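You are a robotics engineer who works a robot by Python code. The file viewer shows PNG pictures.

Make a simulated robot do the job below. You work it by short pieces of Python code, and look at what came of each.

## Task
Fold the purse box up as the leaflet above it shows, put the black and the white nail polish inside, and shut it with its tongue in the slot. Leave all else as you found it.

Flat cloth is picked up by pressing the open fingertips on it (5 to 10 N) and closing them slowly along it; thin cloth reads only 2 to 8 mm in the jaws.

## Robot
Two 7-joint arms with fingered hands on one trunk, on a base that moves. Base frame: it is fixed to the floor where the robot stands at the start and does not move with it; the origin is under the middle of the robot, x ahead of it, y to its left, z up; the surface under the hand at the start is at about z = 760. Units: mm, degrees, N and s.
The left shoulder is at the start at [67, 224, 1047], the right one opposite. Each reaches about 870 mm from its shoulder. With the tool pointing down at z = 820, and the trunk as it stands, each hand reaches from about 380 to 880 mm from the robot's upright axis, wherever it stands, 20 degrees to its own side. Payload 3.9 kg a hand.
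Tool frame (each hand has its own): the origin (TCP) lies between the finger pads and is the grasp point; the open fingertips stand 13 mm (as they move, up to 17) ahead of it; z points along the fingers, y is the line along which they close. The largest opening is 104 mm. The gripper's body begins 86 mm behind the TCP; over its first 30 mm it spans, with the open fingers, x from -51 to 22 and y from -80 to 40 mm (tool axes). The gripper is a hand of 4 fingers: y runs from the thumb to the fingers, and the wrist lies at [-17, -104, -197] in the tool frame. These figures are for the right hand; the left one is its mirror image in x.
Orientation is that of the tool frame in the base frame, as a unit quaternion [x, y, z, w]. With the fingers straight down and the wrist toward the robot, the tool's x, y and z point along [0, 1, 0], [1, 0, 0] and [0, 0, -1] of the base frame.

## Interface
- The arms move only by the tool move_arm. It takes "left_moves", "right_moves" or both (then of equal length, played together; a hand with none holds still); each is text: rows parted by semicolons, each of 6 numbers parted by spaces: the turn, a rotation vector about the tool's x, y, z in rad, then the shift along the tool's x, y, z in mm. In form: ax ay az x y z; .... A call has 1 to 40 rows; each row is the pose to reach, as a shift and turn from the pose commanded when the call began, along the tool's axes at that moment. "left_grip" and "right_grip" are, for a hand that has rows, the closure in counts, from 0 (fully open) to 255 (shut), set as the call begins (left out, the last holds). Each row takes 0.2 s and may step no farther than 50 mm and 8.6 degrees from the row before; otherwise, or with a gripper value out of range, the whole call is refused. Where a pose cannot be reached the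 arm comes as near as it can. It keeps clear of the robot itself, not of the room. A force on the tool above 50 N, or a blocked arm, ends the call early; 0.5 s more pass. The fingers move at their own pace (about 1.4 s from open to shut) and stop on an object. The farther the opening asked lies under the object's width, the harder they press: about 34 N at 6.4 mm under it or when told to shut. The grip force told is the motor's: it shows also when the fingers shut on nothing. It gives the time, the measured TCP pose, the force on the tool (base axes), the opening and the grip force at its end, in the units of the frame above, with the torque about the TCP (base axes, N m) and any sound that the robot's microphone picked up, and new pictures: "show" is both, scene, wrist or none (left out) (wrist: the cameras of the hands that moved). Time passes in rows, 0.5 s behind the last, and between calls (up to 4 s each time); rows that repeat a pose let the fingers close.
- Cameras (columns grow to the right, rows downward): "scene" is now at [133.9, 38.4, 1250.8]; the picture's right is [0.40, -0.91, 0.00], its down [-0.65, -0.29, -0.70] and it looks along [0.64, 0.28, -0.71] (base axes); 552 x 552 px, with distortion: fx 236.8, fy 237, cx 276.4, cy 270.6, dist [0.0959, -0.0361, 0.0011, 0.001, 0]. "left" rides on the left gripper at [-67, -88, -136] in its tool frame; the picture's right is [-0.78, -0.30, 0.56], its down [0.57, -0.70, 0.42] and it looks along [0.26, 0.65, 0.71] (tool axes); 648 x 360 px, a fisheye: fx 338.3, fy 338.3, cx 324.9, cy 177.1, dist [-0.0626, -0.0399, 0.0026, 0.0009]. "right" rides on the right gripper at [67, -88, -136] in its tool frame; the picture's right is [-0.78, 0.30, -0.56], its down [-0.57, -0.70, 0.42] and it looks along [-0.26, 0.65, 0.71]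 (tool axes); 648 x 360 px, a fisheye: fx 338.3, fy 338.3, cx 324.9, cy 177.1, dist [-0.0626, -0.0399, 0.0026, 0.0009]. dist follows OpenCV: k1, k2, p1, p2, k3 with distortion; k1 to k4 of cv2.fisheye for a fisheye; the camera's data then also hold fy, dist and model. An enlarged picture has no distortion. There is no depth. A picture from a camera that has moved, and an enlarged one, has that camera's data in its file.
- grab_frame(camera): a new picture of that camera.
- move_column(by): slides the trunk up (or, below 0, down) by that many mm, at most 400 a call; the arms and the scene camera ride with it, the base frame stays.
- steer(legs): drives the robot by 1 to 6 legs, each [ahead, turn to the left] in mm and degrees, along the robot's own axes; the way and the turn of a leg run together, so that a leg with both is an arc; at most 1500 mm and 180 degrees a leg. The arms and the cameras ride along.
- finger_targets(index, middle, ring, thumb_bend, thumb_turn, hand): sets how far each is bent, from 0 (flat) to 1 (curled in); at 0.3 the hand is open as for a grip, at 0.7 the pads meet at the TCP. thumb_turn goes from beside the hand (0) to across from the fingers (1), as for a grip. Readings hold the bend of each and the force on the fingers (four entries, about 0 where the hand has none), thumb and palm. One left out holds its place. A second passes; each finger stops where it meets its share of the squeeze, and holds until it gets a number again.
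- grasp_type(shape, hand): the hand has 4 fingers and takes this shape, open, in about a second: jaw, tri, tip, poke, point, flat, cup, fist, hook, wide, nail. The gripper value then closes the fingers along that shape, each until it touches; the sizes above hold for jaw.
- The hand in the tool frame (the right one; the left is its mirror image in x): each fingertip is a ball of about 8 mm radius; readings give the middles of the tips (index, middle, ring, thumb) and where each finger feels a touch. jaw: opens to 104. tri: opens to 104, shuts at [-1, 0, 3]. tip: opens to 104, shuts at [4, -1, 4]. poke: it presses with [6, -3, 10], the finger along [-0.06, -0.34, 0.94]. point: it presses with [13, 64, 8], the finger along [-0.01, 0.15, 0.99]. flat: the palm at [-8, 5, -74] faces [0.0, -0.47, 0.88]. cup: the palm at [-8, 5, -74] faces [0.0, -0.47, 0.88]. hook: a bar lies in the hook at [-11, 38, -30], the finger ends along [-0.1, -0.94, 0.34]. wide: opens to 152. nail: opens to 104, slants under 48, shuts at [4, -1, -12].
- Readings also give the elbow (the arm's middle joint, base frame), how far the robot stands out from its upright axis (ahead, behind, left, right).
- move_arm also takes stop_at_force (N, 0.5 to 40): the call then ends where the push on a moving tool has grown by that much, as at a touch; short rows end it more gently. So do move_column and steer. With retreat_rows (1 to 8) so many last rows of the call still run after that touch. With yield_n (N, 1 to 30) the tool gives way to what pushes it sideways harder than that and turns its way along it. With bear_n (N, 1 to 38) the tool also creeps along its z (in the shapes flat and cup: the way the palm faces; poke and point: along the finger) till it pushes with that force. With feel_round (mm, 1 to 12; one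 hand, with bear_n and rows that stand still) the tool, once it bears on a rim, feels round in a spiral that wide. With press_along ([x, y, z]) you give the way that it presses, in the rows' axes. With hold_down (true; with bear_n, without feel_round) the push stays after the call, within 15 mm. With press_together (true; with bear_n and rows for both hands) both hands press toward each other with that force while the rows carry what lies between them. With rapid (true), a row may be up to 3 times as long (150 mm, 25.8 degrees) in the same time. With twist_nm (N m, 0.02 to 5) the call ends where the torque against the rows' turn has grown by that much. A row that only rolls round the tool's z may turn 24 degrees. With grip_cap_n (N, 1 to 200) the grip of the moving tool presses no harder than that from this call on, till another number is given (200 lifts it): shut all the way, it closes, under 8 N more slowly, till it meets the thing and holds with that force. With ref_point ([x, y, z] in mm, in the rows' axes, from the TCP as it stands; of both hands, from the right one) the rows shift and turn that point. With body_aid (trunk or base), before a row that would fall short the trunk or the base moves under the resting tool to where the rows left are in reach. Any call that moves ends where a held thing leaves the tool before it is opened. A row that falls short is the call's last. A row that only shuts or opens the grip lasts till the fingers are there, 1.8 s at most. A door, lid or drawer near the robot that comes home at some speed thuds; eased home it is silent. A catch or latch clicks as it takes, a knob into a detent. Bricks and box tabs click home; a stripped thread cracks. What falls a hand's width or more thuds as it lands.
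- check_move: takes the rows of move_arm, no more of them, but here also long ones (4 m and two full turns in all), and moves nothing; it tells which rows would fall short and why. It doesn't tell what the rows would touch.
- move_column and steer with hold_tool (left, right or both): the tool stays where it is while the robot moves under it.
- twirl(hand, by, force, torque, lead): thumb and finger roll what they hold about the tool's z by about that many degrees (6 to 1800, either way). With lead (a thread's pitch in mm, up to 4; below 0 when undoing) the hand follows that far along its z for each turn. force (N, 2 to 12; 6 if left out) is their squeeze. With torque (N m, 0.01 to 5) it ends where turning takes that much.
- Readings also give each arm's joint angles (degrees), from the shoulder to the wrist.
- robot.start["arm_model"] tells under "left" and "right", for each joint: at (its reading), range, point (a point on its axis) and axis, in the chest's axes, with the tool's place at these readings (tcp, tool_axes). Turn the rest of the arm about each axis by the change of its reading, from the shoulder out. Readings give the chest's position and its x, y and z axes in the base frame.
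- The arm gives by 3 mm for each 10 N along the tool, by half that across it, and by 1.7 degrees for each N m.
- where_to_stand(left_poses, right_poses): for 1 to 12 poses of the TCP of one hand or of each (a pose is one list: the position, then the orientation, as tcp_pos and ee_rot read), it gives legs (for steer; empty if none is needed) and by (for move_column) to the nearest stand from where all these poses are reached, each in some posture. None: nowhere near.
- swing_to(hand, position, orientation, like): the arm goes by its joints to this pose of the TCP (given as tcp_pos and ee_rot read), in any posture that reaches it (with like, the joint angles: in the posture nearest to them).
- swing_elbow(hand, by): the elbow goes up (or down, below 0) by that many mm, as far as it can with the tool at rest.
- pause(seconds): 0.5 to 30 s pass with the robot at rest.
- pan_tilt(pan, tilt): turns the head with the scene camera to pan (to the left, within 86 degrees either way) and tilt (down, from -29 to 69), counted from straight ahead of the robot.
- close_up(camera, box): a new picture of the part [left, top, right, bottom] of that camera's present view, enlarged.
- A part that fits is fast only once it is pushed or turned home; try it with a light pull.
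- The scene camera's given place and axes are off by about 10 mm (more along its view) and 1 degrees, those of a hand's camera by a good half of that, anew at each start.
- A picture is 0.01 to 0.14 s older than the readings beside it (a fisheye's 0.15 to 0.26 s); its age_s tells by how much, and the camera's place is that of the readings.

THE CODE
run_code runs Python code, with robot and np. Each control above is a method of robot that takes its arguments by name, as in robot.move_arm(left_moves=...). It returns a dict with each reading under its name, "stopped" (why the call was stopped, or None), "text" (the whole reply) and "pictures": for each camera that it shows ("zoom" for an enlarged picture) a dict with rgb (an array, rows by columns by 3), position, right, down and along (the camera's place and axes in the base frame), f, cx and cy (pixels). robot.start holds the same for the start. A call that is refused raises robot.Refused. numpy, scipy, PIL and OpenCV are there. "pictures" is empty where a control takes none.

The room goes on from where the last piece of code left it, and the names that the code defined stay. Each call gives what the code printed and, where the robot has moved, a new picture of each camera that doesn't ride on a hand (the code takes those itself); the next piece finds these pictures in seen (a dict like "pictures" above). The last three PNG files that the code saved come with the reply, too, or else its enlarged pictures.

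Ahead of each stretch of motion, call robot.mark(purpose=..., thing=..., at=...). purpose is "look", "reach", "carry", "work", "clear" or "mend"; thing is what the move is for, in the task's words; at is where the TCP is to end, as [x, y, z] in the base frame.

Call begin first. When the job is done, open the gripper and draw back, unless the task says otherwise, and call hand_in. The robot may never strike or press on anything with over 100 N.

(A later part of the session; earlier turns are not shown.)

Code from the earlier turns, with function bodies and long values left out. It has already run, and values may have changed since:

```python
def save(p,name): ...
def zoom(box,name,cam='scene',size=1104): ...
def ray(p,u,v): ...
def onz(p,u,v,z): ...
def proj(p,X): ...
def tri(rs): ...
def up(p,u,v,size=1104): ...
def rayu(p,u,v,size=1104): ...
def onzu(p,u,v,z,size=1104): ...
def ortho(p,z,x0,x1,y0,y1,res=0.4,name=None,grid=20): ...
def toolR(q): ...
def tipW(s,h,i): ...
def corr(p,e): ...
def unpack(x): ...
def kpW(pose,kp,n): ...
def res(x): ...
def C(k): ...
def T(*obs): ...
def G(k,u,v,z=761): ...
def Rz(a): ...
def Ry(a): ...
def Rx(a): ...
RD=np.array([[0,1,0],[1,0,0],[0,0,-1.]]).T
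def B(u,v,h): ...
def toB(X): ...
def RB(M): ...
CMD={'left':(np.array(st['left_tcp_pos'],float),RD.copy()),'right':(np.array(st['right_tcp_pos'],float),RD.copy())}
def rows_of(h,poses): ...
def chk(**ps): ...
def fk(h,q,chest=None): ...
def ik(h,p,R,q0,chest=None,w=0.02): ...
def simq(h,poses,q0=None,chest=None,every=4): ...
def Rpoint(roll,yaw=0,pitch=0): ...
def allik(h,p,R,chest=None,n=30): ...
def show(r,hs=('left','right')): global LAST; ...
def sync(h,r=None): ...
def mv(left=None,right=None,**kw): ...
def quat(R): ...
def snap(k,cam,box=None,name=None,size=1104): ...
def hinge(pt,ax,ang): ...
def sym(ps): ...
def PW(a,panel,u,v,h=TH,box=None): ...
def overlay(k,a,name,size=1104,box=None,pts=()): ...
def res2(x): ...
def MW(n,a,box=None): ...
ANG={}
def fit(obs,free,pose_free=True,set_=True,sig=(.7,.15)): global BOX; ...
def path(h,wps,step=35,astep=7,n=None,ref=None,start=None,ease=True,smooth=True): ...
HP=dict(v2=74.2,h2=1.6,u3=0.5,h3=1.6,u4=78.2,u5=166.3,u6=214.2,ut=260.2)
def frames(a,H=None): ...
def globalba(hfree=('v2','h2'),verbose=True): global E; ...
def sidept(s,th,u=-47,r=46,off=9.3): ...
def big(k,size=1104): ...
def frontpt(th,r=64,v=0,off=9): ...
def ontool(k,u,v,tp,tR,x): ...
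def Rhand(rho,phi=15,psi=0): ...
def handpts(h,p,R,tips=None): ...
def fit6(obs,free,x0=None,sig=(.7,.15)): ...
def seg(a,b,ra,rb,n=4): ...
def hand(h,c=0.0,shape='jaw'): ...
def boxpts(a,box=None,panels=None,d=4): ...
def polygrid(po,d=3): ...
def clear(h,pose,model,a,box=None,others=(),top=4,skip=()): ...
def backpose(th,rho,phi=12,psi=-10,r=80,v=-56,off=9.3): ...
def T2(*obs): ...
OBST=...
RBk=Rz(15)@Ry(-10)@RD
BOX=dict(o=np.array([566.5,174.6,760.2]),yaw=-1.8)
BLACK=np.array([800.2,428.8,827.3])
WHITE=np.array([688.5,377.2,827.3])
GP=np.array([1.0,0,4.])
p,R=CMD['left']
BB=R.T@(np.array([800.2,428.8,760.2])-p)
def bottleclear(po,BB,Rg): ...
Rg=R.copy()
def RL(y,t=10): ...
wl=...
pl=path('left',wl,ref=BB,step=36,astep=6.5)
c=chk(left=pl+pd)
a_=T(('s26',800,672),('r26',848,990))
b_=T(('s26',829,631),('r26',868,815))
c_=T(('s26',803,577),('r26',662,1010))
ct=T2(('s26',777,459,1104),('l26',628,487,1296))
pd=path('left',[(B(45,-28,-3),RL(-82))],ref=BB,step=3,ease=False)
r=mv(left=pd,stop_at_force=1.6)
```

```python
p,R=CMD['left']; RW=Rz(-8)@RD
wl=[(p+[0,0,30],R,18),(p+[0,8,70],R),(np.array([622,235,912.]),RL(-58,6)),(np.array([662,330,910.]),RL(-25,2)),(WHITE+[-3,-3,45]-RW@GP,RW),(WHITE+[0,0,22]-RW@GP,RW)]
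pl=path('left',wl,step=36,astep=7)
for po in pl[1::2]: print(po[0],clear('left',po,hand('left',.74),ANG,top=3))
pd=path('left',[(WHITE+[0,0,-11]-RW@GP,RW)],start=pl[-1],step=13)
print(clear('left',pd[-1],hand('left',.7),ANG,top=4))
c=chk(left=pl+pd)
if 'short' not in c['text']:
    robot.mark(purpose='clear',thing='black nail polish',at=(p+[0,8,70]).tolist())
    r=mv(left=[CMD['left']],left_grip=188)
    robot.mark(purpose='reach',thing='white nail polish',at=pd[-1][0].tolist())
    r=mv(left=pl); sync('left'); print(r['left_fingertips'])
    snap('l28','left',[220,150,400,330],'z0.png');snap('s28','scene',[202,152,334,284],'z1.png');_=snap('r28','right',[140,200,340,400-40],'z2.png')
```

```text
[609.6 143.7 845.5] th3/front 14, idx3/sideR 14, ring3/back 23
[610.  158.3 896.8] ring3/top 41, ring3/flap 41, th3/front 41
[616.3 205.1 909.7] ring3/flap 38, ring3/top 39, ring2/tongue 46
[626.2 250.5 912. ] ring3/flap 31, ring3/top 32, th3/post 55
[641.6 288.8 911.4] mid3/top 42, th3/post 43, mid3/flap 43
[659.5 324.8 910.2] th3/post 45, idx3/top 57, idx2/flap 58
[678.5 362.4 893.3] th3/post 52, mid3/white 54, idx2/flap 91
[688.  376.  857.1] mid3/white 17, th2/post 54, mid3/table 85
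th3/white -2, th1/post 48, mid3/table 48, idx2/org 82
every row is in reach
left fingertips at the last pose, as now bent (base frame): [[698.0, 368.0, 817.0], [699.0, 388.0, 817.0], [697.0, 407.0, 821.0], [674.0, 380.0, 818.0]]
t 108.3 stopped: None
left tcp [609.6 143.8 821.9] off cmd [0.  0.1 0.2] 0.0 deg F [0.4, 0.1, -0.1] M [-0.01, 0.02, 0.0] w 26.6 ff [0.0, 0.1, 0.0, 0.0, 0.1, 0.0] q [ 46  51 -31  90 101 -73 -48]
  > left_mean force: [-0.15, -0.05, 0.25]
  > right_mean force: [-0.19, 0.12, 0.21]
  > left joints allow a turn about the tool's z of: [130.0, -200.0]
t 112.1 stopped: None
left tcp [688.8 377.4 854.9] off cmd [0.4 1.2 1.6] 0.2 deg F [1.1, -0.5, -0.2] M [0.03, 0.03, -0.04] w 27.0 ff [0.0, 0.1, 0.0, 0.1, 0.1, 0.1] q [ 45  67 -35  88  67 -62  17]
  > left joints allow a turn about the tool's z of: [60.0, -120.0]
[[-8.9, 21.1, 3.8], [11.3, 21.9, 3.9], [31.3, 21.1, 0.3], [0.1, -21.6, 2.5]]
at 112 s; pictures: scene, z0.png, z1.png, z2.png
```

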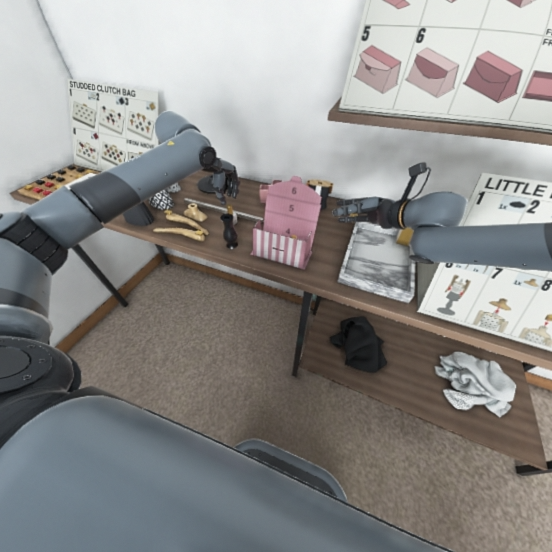

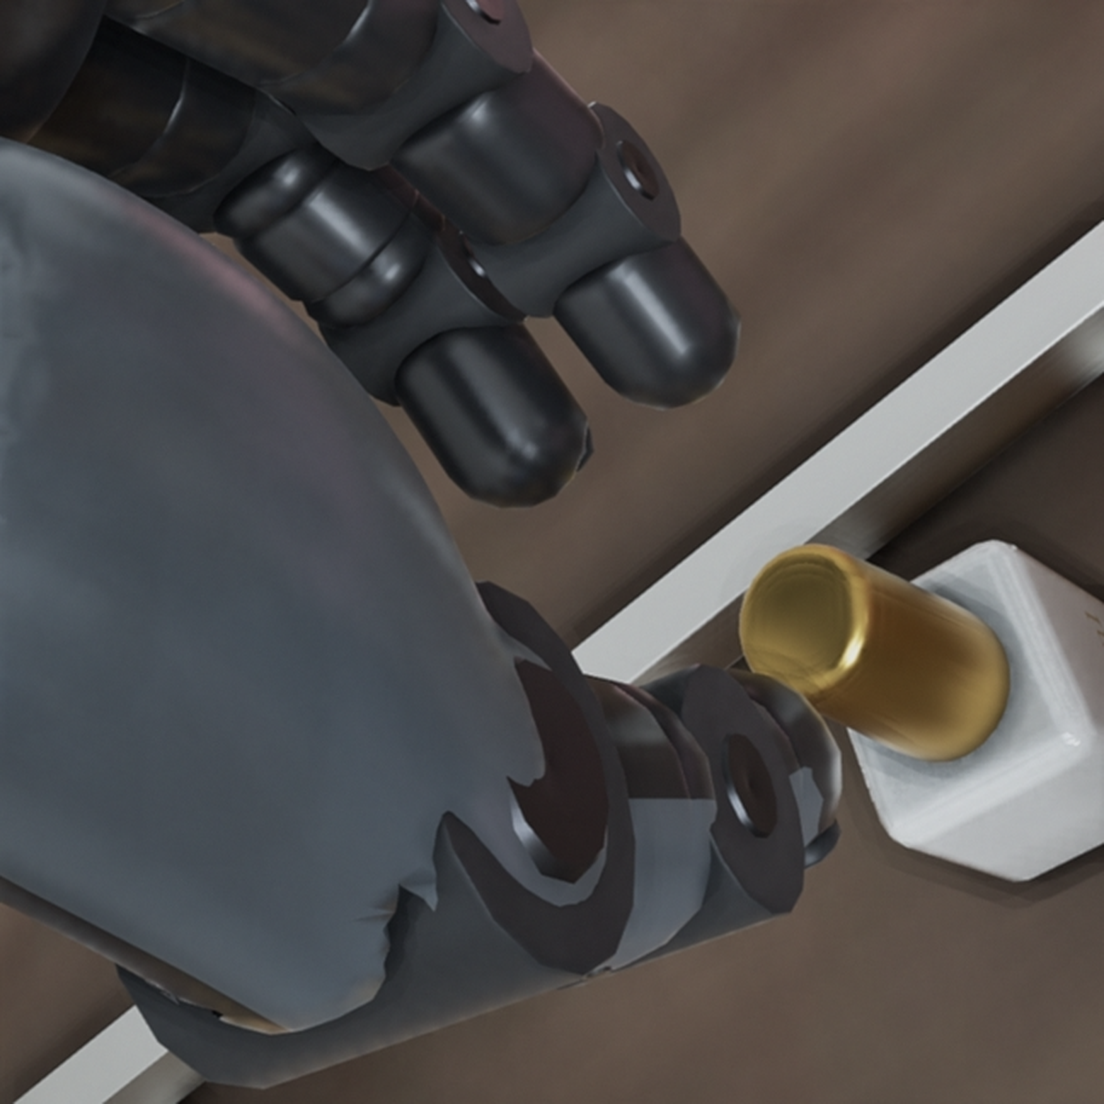

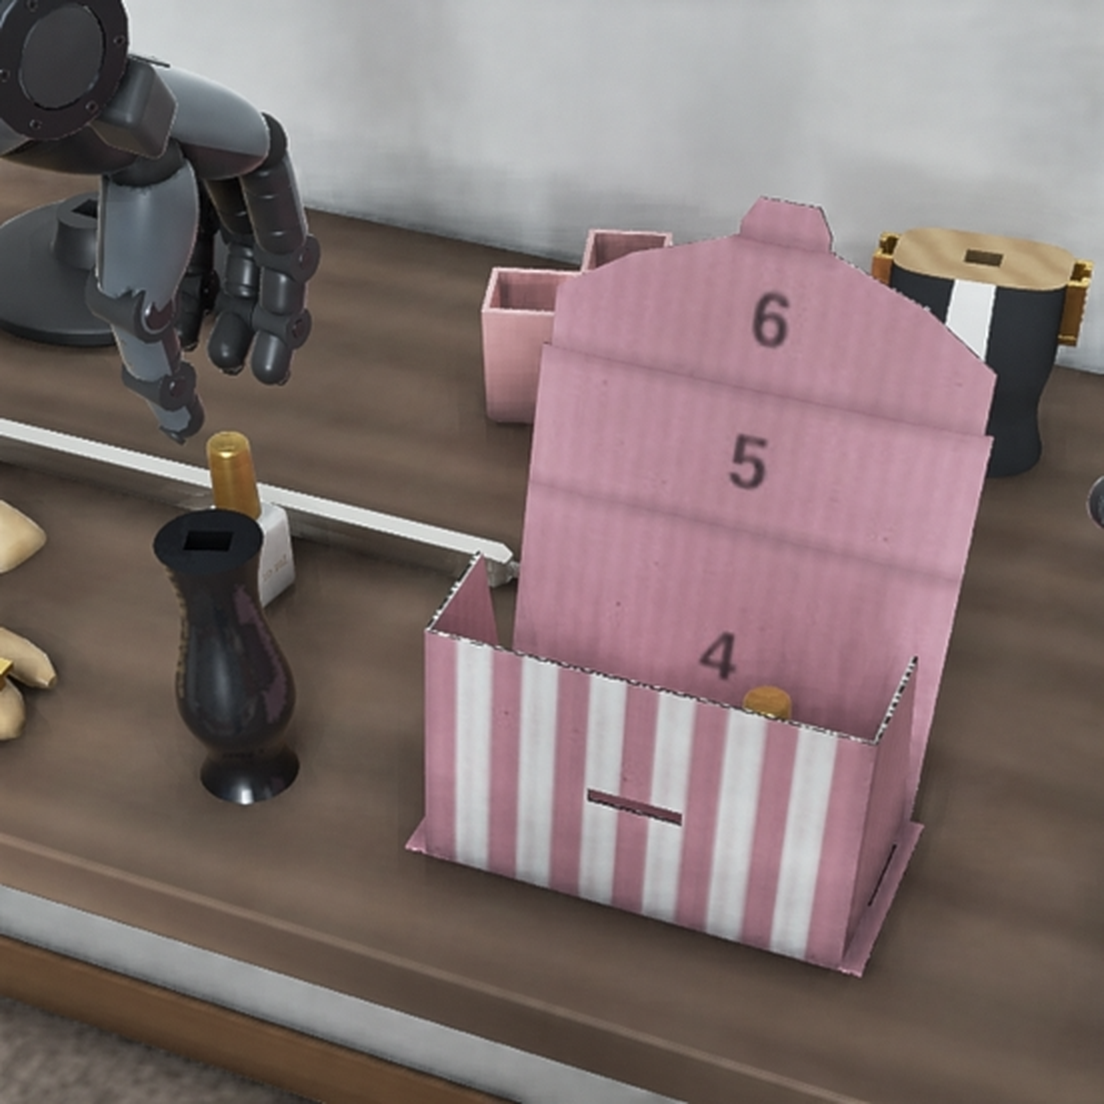

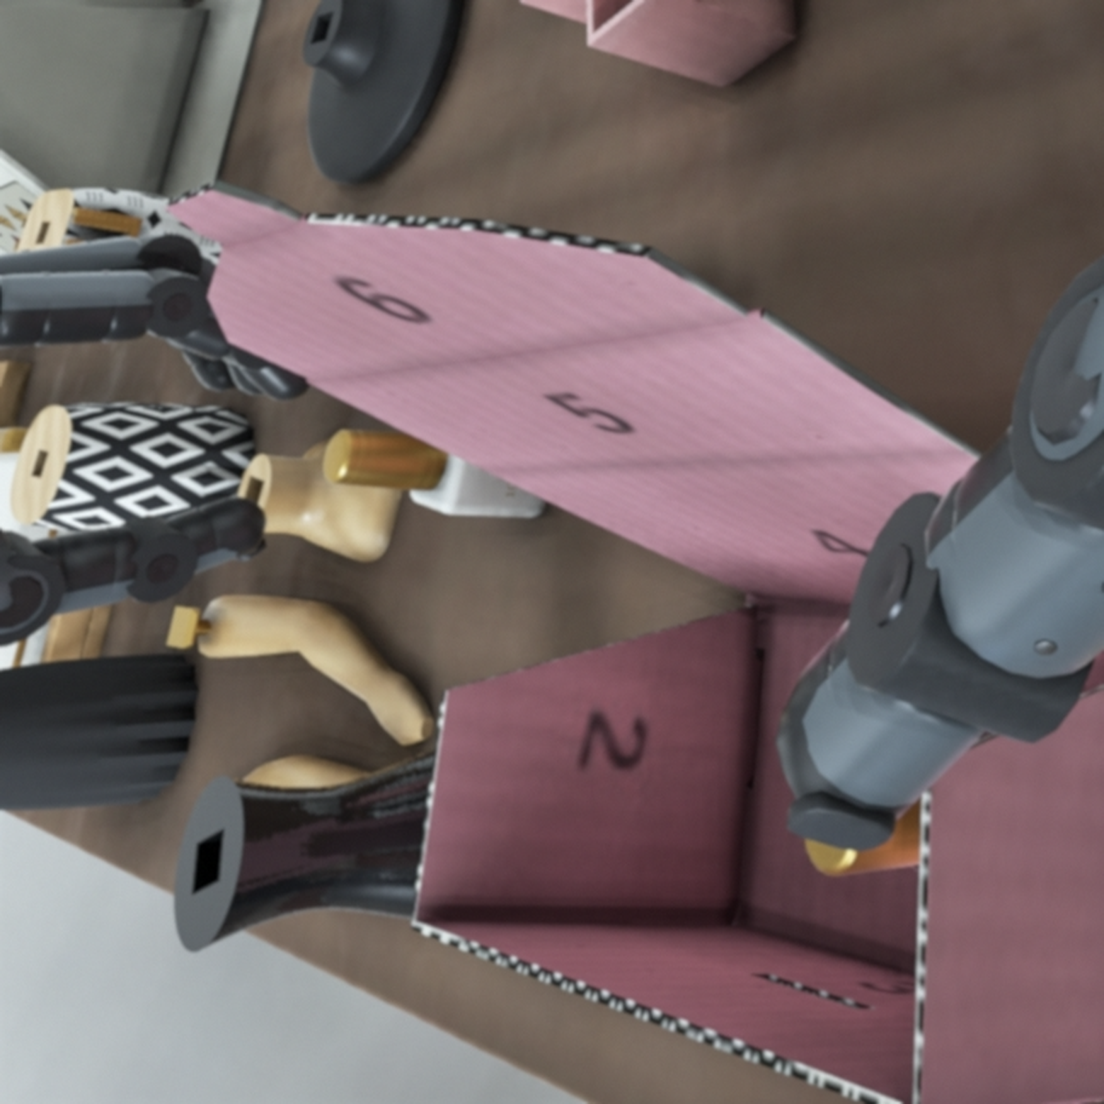

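```python
w=G('l28',803,618,827.3); print(w); WHITE=(WHITE+w)/2; WHITE[2]=827.3
pd=path('left',[(WHITE+[0,0,-12]-RW@GP,RW)],step=13)
r=mv(left=pd,left_grip=175)
r=mv(left=[CMD['left']],left_grip=255,grip_cap_n=8); print(r['left_fingertips'],r['left_gripper_force'])
assert 4<r['left_grip_width']<16
sync('left'); p,R=CMD['left']; Rg=R.copy()
BB=R.T@(np.array([WHITE[0],WHITE[1],760.2])-p)
OBST=[o for o in OBST if o[0]!='white']
wl=[(np.array([687,376,800.]),RL(-10,0)),(np.array([672,352,862.]),RL(-28,0)),(np.array([635,285,880.]),RL(-56,0)),(B(48,45,112),RL(-78,0)),(B(45,22,92),RL(-84,0))]
pl=path('left',wl,ref=BB,step=34,astep=6.5)
for po in pl[1::2]: print(po[0]+po[1]@BB,clear('left',po,hand('left',.86),ANG,top=1),'|',bottleclear(po,BB,Rg))
pd=path('left',[(B(45,22,2),RL(-84,0))],ref=BB,start=pl[-1],step=20)
print(clear('left',pd[-1],hand('left',.74),ANG,top=3))
c=chk(left=pl+pd)
if 'short' not in c['text']:
    robot.mark(purpose='carry',thing='white nail polish',at=pd[-1][0].tolist())
    r=mv(left=pl); print(r['left_fingertips'],r['left_gripper_force'])
    snap('l29','left',None,'l.png',1296);snap('s29','scene',[202,152,334,284],'z1.png');_=snap('r29','right',[140,200,340,360],'z2.png')
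```

```text
[686.1 377.  827.3]
t 113.4 stopped: None
left tcp [688.3 376.  818.4] off cmd [ 1.1 -0.1 -0.9] 0.5 deg F [-0.5, 0.1, -0.2] M [-0.01, -0.02, 0.02] w 31.7 ff [0.0, 0.0, 0.1, 0.0, 0.0, 0.0] q [ 42  66 -36  87  64 -59  18]
  > left joints allow a turn about the tool's z of: [60.0, -120.0]
t 114.9 stopped: None
left tcp [686.8 375.6 819. ] off cmd [-0.4 -0.5 -0.3] 0.5 deg F [0.2, -0.7, 0.2] M [-0.01, 0.0, 0.03] w 6.4 ff [3.7, 1.7, 0.0, 0.0, 5.4, 0.0] q [ 42  66 -36  87  64 -59  18]
  > left_mean force: [-0.04, 0.03, 0.25]
  > left_touch: [[-4.8, 7.5, 4.7], [7.1, 7.1, 3.6], -, [0.6, -5.7, 2.1]]
  > right_mean force: [0.17, 0.03, -0.27]
  > left joints allow a turn about the tool's z of: [60.0, -120.0]
[[-8.4, 13.0, 5.3], [10.9, 12.2, 4.3], [30.1, 6.1, 0.8], [0.5, -13.4, 2.6]] 5.9
[686.7 375.3 807.5] th2/post 58 | btl/table 36, btl/post 63
[676.1 358.6 854.9] th3/post 66 | btl/post 47, btl/table 84
[661.4 334.8 870.8] th3/post 67 | btl/post 31, btl/top 71
[643.4 303.6 878.7] mid3/flap 64 | btl/post 24, btl/sideL 51
[629.5 269.6 879.6] ring3/flap 49 | btl/sideL 27, btl/post 36
[618.8 231.5 874.9] ring3/flap 49 | btl/sideL 21, btl/front 30
[612.5 197.7 854.7] ring3/flap 48 | btl/front 14, btl/sideL 33
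idx2/front 10, ring3/back 14, th2/sideL 14
every row is in reach
left fingertips at the last pose, as now bent (base frame): [[603.0, 183.0, 816.0], [622.0, 185.0, 817.0], [641.0, 193.0, 821.0], [609.0, 209.0, 818.0]]
t 118.4 stopped: None
left tcp [610.1 196.  909.6] off cmd [-0.5  0.8 -1.4] 0.6 deg F [-0.4, 0.1, -0.3] M [0.0, -0.01, -0.01] w 7.4 ff [5.0, 2.6, 0.0, 0.1, 7.0, 0.1] q [ 56  55 -29  87 102 -89 -46]
  > left_touch: [[-4.9, 8.6, 4.6], [6.8, 6.8, 4.6], -, [0.8, -5.8, 3.4]]
  > left joints allow a turn about the tool's z of: [80.0, -230.0]
[[-7.3, 12.2, 4.2], [10.9, 11.0, 3.5], [30.1, 6.1, 0.8], [0.5, -13.4, 2.6]] 7.6
at 118 s; pictures: scene, l.png, z1.png, z2.png
```

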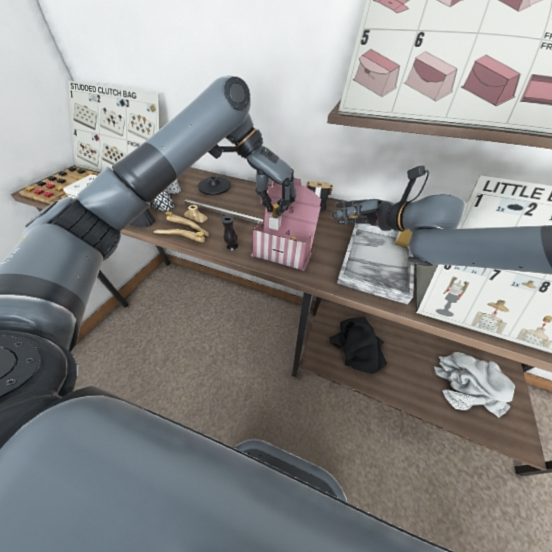

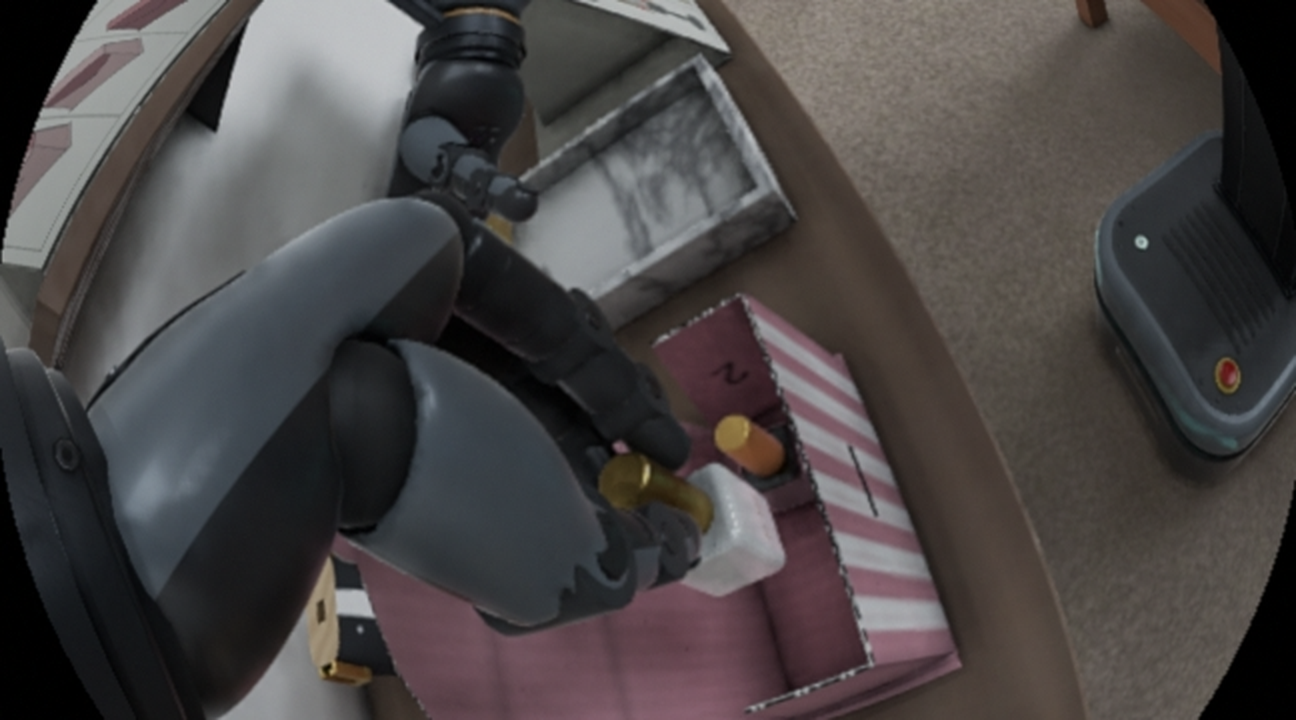

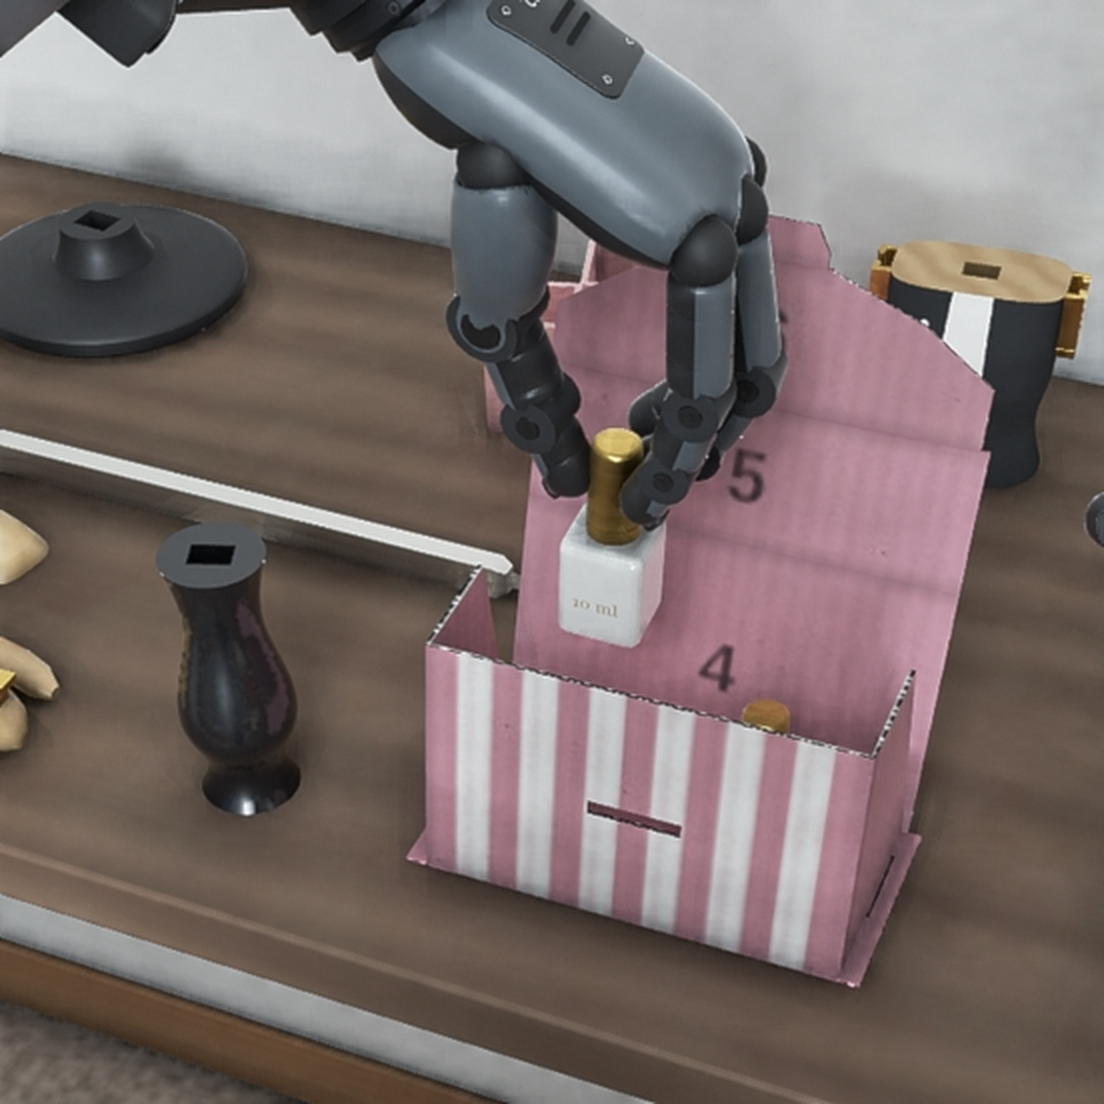

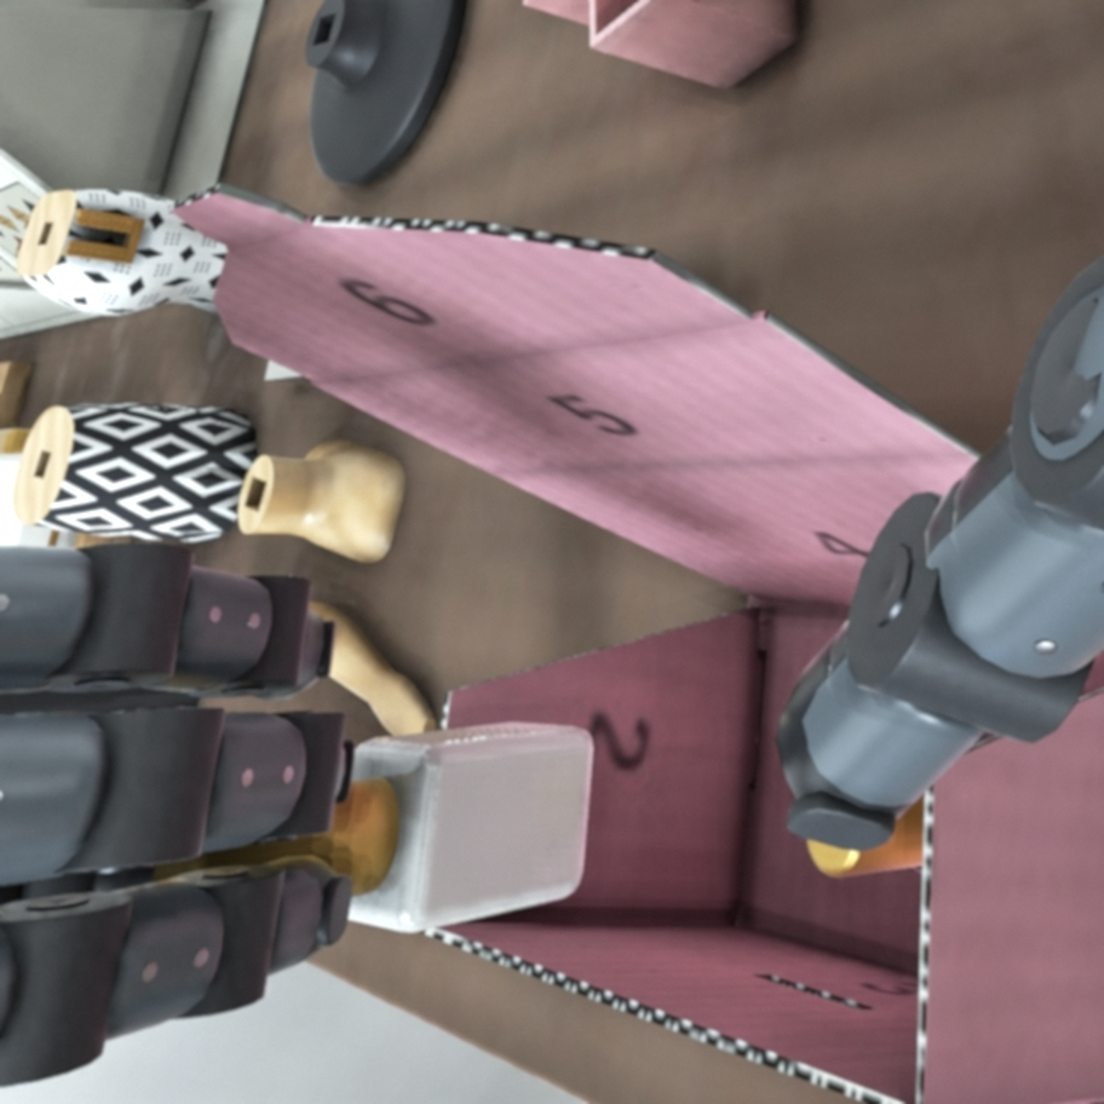

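```python
a_=T(('s29',638,645),('r29',577,897));b_=T(('s29',662,603),('r29',590,733)); ct=T2(('s29',618,442,1104),('l29',622,480,1296)); bc=T2(('s29',765,711,1104),('l29',733,432,1296))
print(toB(a_[0]),a_[1],toB(b_[0]),b_[1],'cap',toB(ct[0]),ct[1],'black cap',toB(bc[0]),bc[1])
sync('left')
pd=path('left',[(B(45,21,11),RL(-84,0))],ref=BB,step=20)
r=mv(left=pd)
pd=path('left',[(B(45,21,-2),RL(-84,0))],ref=BB,step=3,ease=False)
r=mv(left=pd,stop_at_force=2.2); print(toB(CMD['left'][0]+CMD['left'][1]@BB))
snap('l30','left',[280,160,480,360],'z0.png');_=snap('s30','scene',[202,152,334,284],'z1.png')
```

```text
[32.7  8.5 94.2] [2.1, 2.1] [58.4 10.4 93.2] [1.0, 1.0] cap [ 45.7  20.9 160.4] [0.5, 0.5] black cap [ 46.5 -30.5  71.2] [0.6, 0.6]
t 120.0 stopped: None
left tcp [610.1 194.  829.7] off cmd [-0.5 -0.2 -0.3] 0.5 deg F [-0.5, 0.2, -0.1] M [-0.01, -0.01, -0.02] w 7.3 ff [6.0, 2.6, 0.0, 0.1, 7.6, 0.0] q [ 50  54 -33  88  98 -82 -49]
  > left_touch: [[-5.2, 8.0, 4.2], [6.9, 7.1, 3.3], -, [1.1, -6.6, 3.5]]
  > left joints allow a turn about the tool's z of: [130.0, -200.0]
t 121.8 stopped: stopped in row 5 (left hand): the force on the tool changed by as much as was asked; the commanded pose now lies on the row's line, as far along as the tool got
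left tcp [610.8 195.1 821.5] off cmd [0.2 0.9 4.5] 0.5 deg F [0.2, 0.0, 1.8] M [0.0, 0.01, -0.01] w 6.1 ff [5.9, 2.3, 0.0, 0.0, 7.3, 0.1] q [ 49  53 -34  88  98 -81 -50]
  > left_touch: [[-4.7, 7.2, 4.3], [7.7, 7.8, 3.4], -, [0.9, -7.1, 4.3]]
  > left joints allow a turn about the tool's z of: [130.0, -200.0]
  > stopped in row 5 (left hand): the force on the tool changed by as much as was asked; the commanded pose now lies on the row's line, as far along as the tool got
[45.1 22.4  2.5]
at 122 s; pictures: scene, z0.png, z1.png
```

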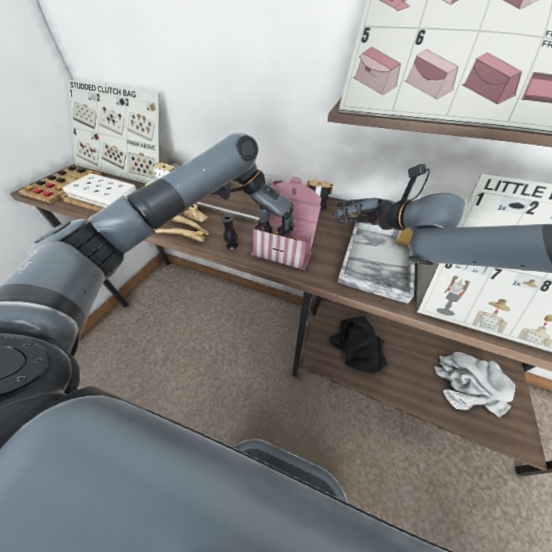

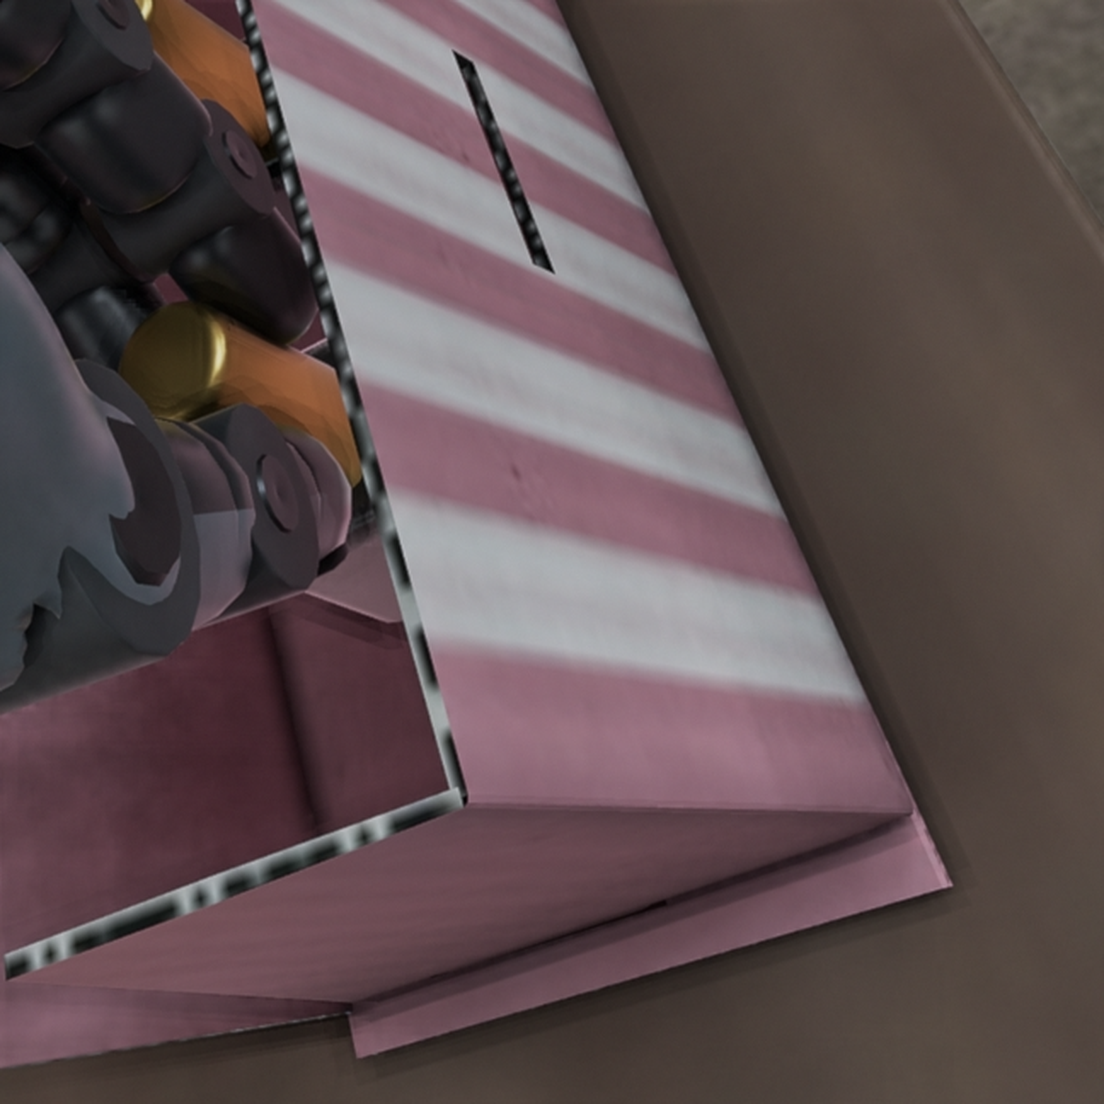

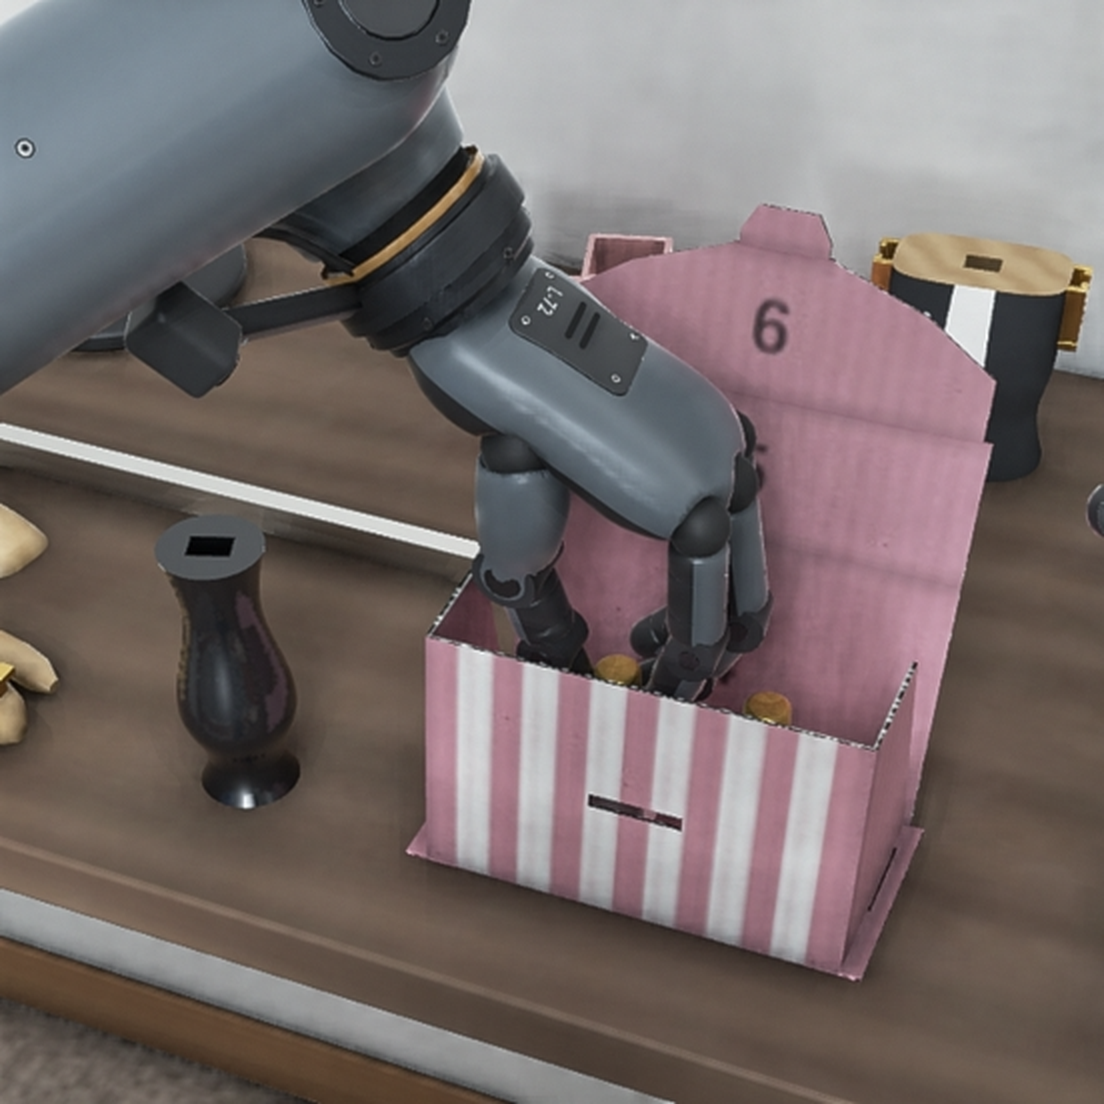

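```python
def pframe(a,pan,u0):
    o=PW(a,pan,u0,0,.8); e=PW(a,pan,u0+1,0,.8)-o; m=PW(a,pan,u0,0,1.8)-o; return o,e,m,Rz(BOX['yaw'])[:,1]
o,e,m,vv=pframe(ANG,'flap',HP['ut']); print(toB(o),e,m)
RPI=Rhand(11,4,0)
Rpin=(o-25*e-23*vv,RPI)
Rpre=(o-25*e-100*vv,RPI)
p,R=CMD['left']; RT=RB(Ry(-10)@RD)
wl=[(p+[0,0,30],R,18),(p+[2,2,75],R),(B(75,30,190),RL(-48,5)),(B(120,12,218),RL(-18,8)),(B(160,0,215),RT)]
pl=path('left',wl,step=36,astep=7)
pr=path('right',[Rpre],n=len(pl))
for a_,b_ in list(zip(pl,pr))[1::2]: print(toB(a_[0]),clear('left',a_,hand('left',.74),ANG,top=2,others=[(b_,hand('right',.65))]),'| R',clear('right',b_,hand('right',.65),ANG,top=2))
print(clear('right',Rpin,hand('right',.65),ANG,top=5,others=[(pl[-1],hand('left',1))]))
c=chk(left=pl,right=pr); _=chk(right=pr+path('right',[Rpin],start=pr[-1]))
```

```text
[144.1   0.  171.5] [ 0.4 -0.   0.9] [-0.9  0.   0.4]
[43.6 21.9 86.5] idx3/front 13, th3/sideL 20 | R idx3/top 38, idx3/flap 40
[ 46.9  24.6 144.7] ring3/top 40, ring3/flap 40 | R idx3/top 36, idx3/flap 37
[ 56.   27.5 168.4] ring3/flap 38, ring3/tongue 41 | R idx3/top 35, idx3/flap 35
[ 69.2  29.6 184. ] ring3/flap 31, ring3/tongue 34 | R idx3/flap 32, th3/top 33
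[ 84.7  28.  200. ] ring3/flap 34, ring3/tongue 35 | R idx3/flap 30, mid3/top 31
[105.1  18.3 214.7] mid3/tongue 28, mid3/flap 36 | R idx3/flap 28, mid3/top 29
[131.5   8.3 217.9] idx3/tongue 25, idx3/flap 38 | R idx3/flap 27, mid3/top 28
[158.1   0.5 215.4] th3/tongue 20, th3/flap 30 | R th3/flap 26, th3/top 28
idx3/flap 15, idx3/tongue 18, th3/top 22, ring3/back 44, idx3/other idx3 46
every row is in reach
left fingertips at the last pose, as now bent (base frame): [[739.0, 162.0, 973.0], [738.0, 181.0, 972.0], [733.0, 200.0, 975.0], [714.0, 170.0, 969.0]]
right fingertips at the last pose, as now bent (base frame): [[757.0, 71.0, 909.0], [754.0, 70.0, 886.0], [750.0, 65.0, 863.0], [638.0, 73.0, 920.0]]
every row is in reach
right fingertips at the last pose, as now bent (base frame): [[760.0, 148.0, 909.0], [756.0, 147.0, 886.0], [752.0, 142.0, 863.0], [641.0, 150.0, 920.0]]
at 122 s; pictures: scene
```

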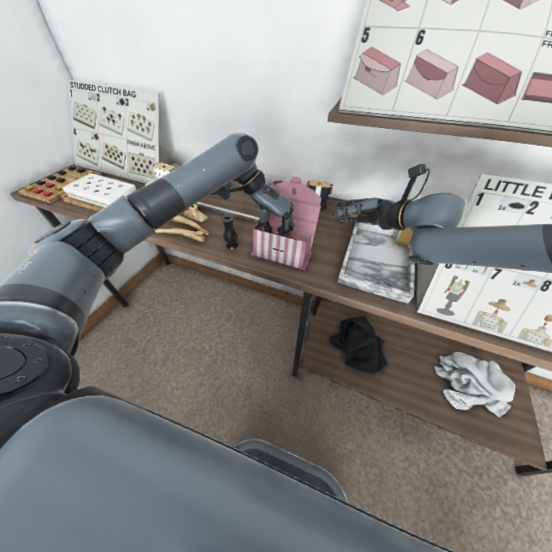

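```python
sync('right')
pr=path('right',[(Rpre[0]+[0,-8,-4],Rhand(14,7,-2)),Rpin],n=len(pl))
for a_,b_ in list(zip(pl,pr))[1::2]: print(clear('right',b_,hand('right',.65),ANG,top=2,others=[(a_,hand('left',.74))]))
robot.mark(purpose='clear',thing='white nail polish',at=(p+[2,2,75]).tolist())
r=mv(left=[CMD['left']],left_grip=188)
robot.mark(purpose='reach',thing='purse box (flap 6 and its tongue)',at=pl[-1][0].tolist())
r=mv(left=pl,right=pr,right_grip=165); sync('left');sync('right'); print(r['left_fingertips'],r['right_fingertips'])
snap('l31','left',[240,130,470,360],'z0.png');snap('s31','scene',[222,142,354,274],'z1.png');_=snap('r31','right',[170,120,410,360],'z2.png')
```

```text
idx3/top 40, idx3/flap 41
idx3/flap 39, th3/top 40
idx3/flap 34, th3/top 35
th3/flap 29, th3/top 30
th3/flap 21, th3/top 23
th3/flap 17, th3/top 21
idx3/flap 16, th3/top 22
idx3/flap 15, idx3/tongue 19
t 123.2 stopped: None
left tcp [610.9 195.2 821.2] off cmd [ 0.1  0.1 -0.3] 0.1 deg F [-0.5, -0.2, 0.5] M [-0.02, -0.02, -0.01] w 26.3 ff [0.1, 0.1, 0.0, 0.0, 0.1, 0.1] q [ 49  53 -34  88  98 -81 -50]
  > left_mean force: [0.07, 0.13, 0.24]
  > right_mean force: [-0.13, 0.05, 0.05]
  > left joints allow a turn about the tool's z of: [130.0, -200.0]
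t 127.0 stopped: None
left tcp [726.7 169.  975.2] off cmd [ 0.3 -0.6  0. ] 0.3 deg F [-0.6, 0.2, -0.1] M [0.01, -0.03, 0.0] w 26.5 ff [0.0, 0.1, 0.0, 0.0, 0.0, 0.0] q [ 65  50 -44  93  46 -75  48]
right tcp [702.3 148.8 908.7] off cmd [1.4 1.4 0.4] 0.3 deg F [0.3, 0.0, -0.9] M [0.02, -0.01, 0.0] w 36.3 ff [0.0, 0.0, 0.1, 0.0, 0.0, 0.1] q [ 54  26 -57  79  35 -11 120]
  > left joints allow a turn about the tool's z of: [90.0, -100.0]
  > right joints allow a turn about the tool's z of: [90.0, -70.0]
[[-9.7, 21.6, 3.6], [11.2, 21.9, 3.7], [30.5, 21.9, -0.1], [0.0, -23.0, 3.1]] [[8.9, 24.9, 4.1], [-10.5, 26.7, 3.9], [-32.0, 27.1, 0.9], [0.5, -27.3, 3.2]]
at 127 s; pictures: scene, z0.png, z1.png, z2.png
```

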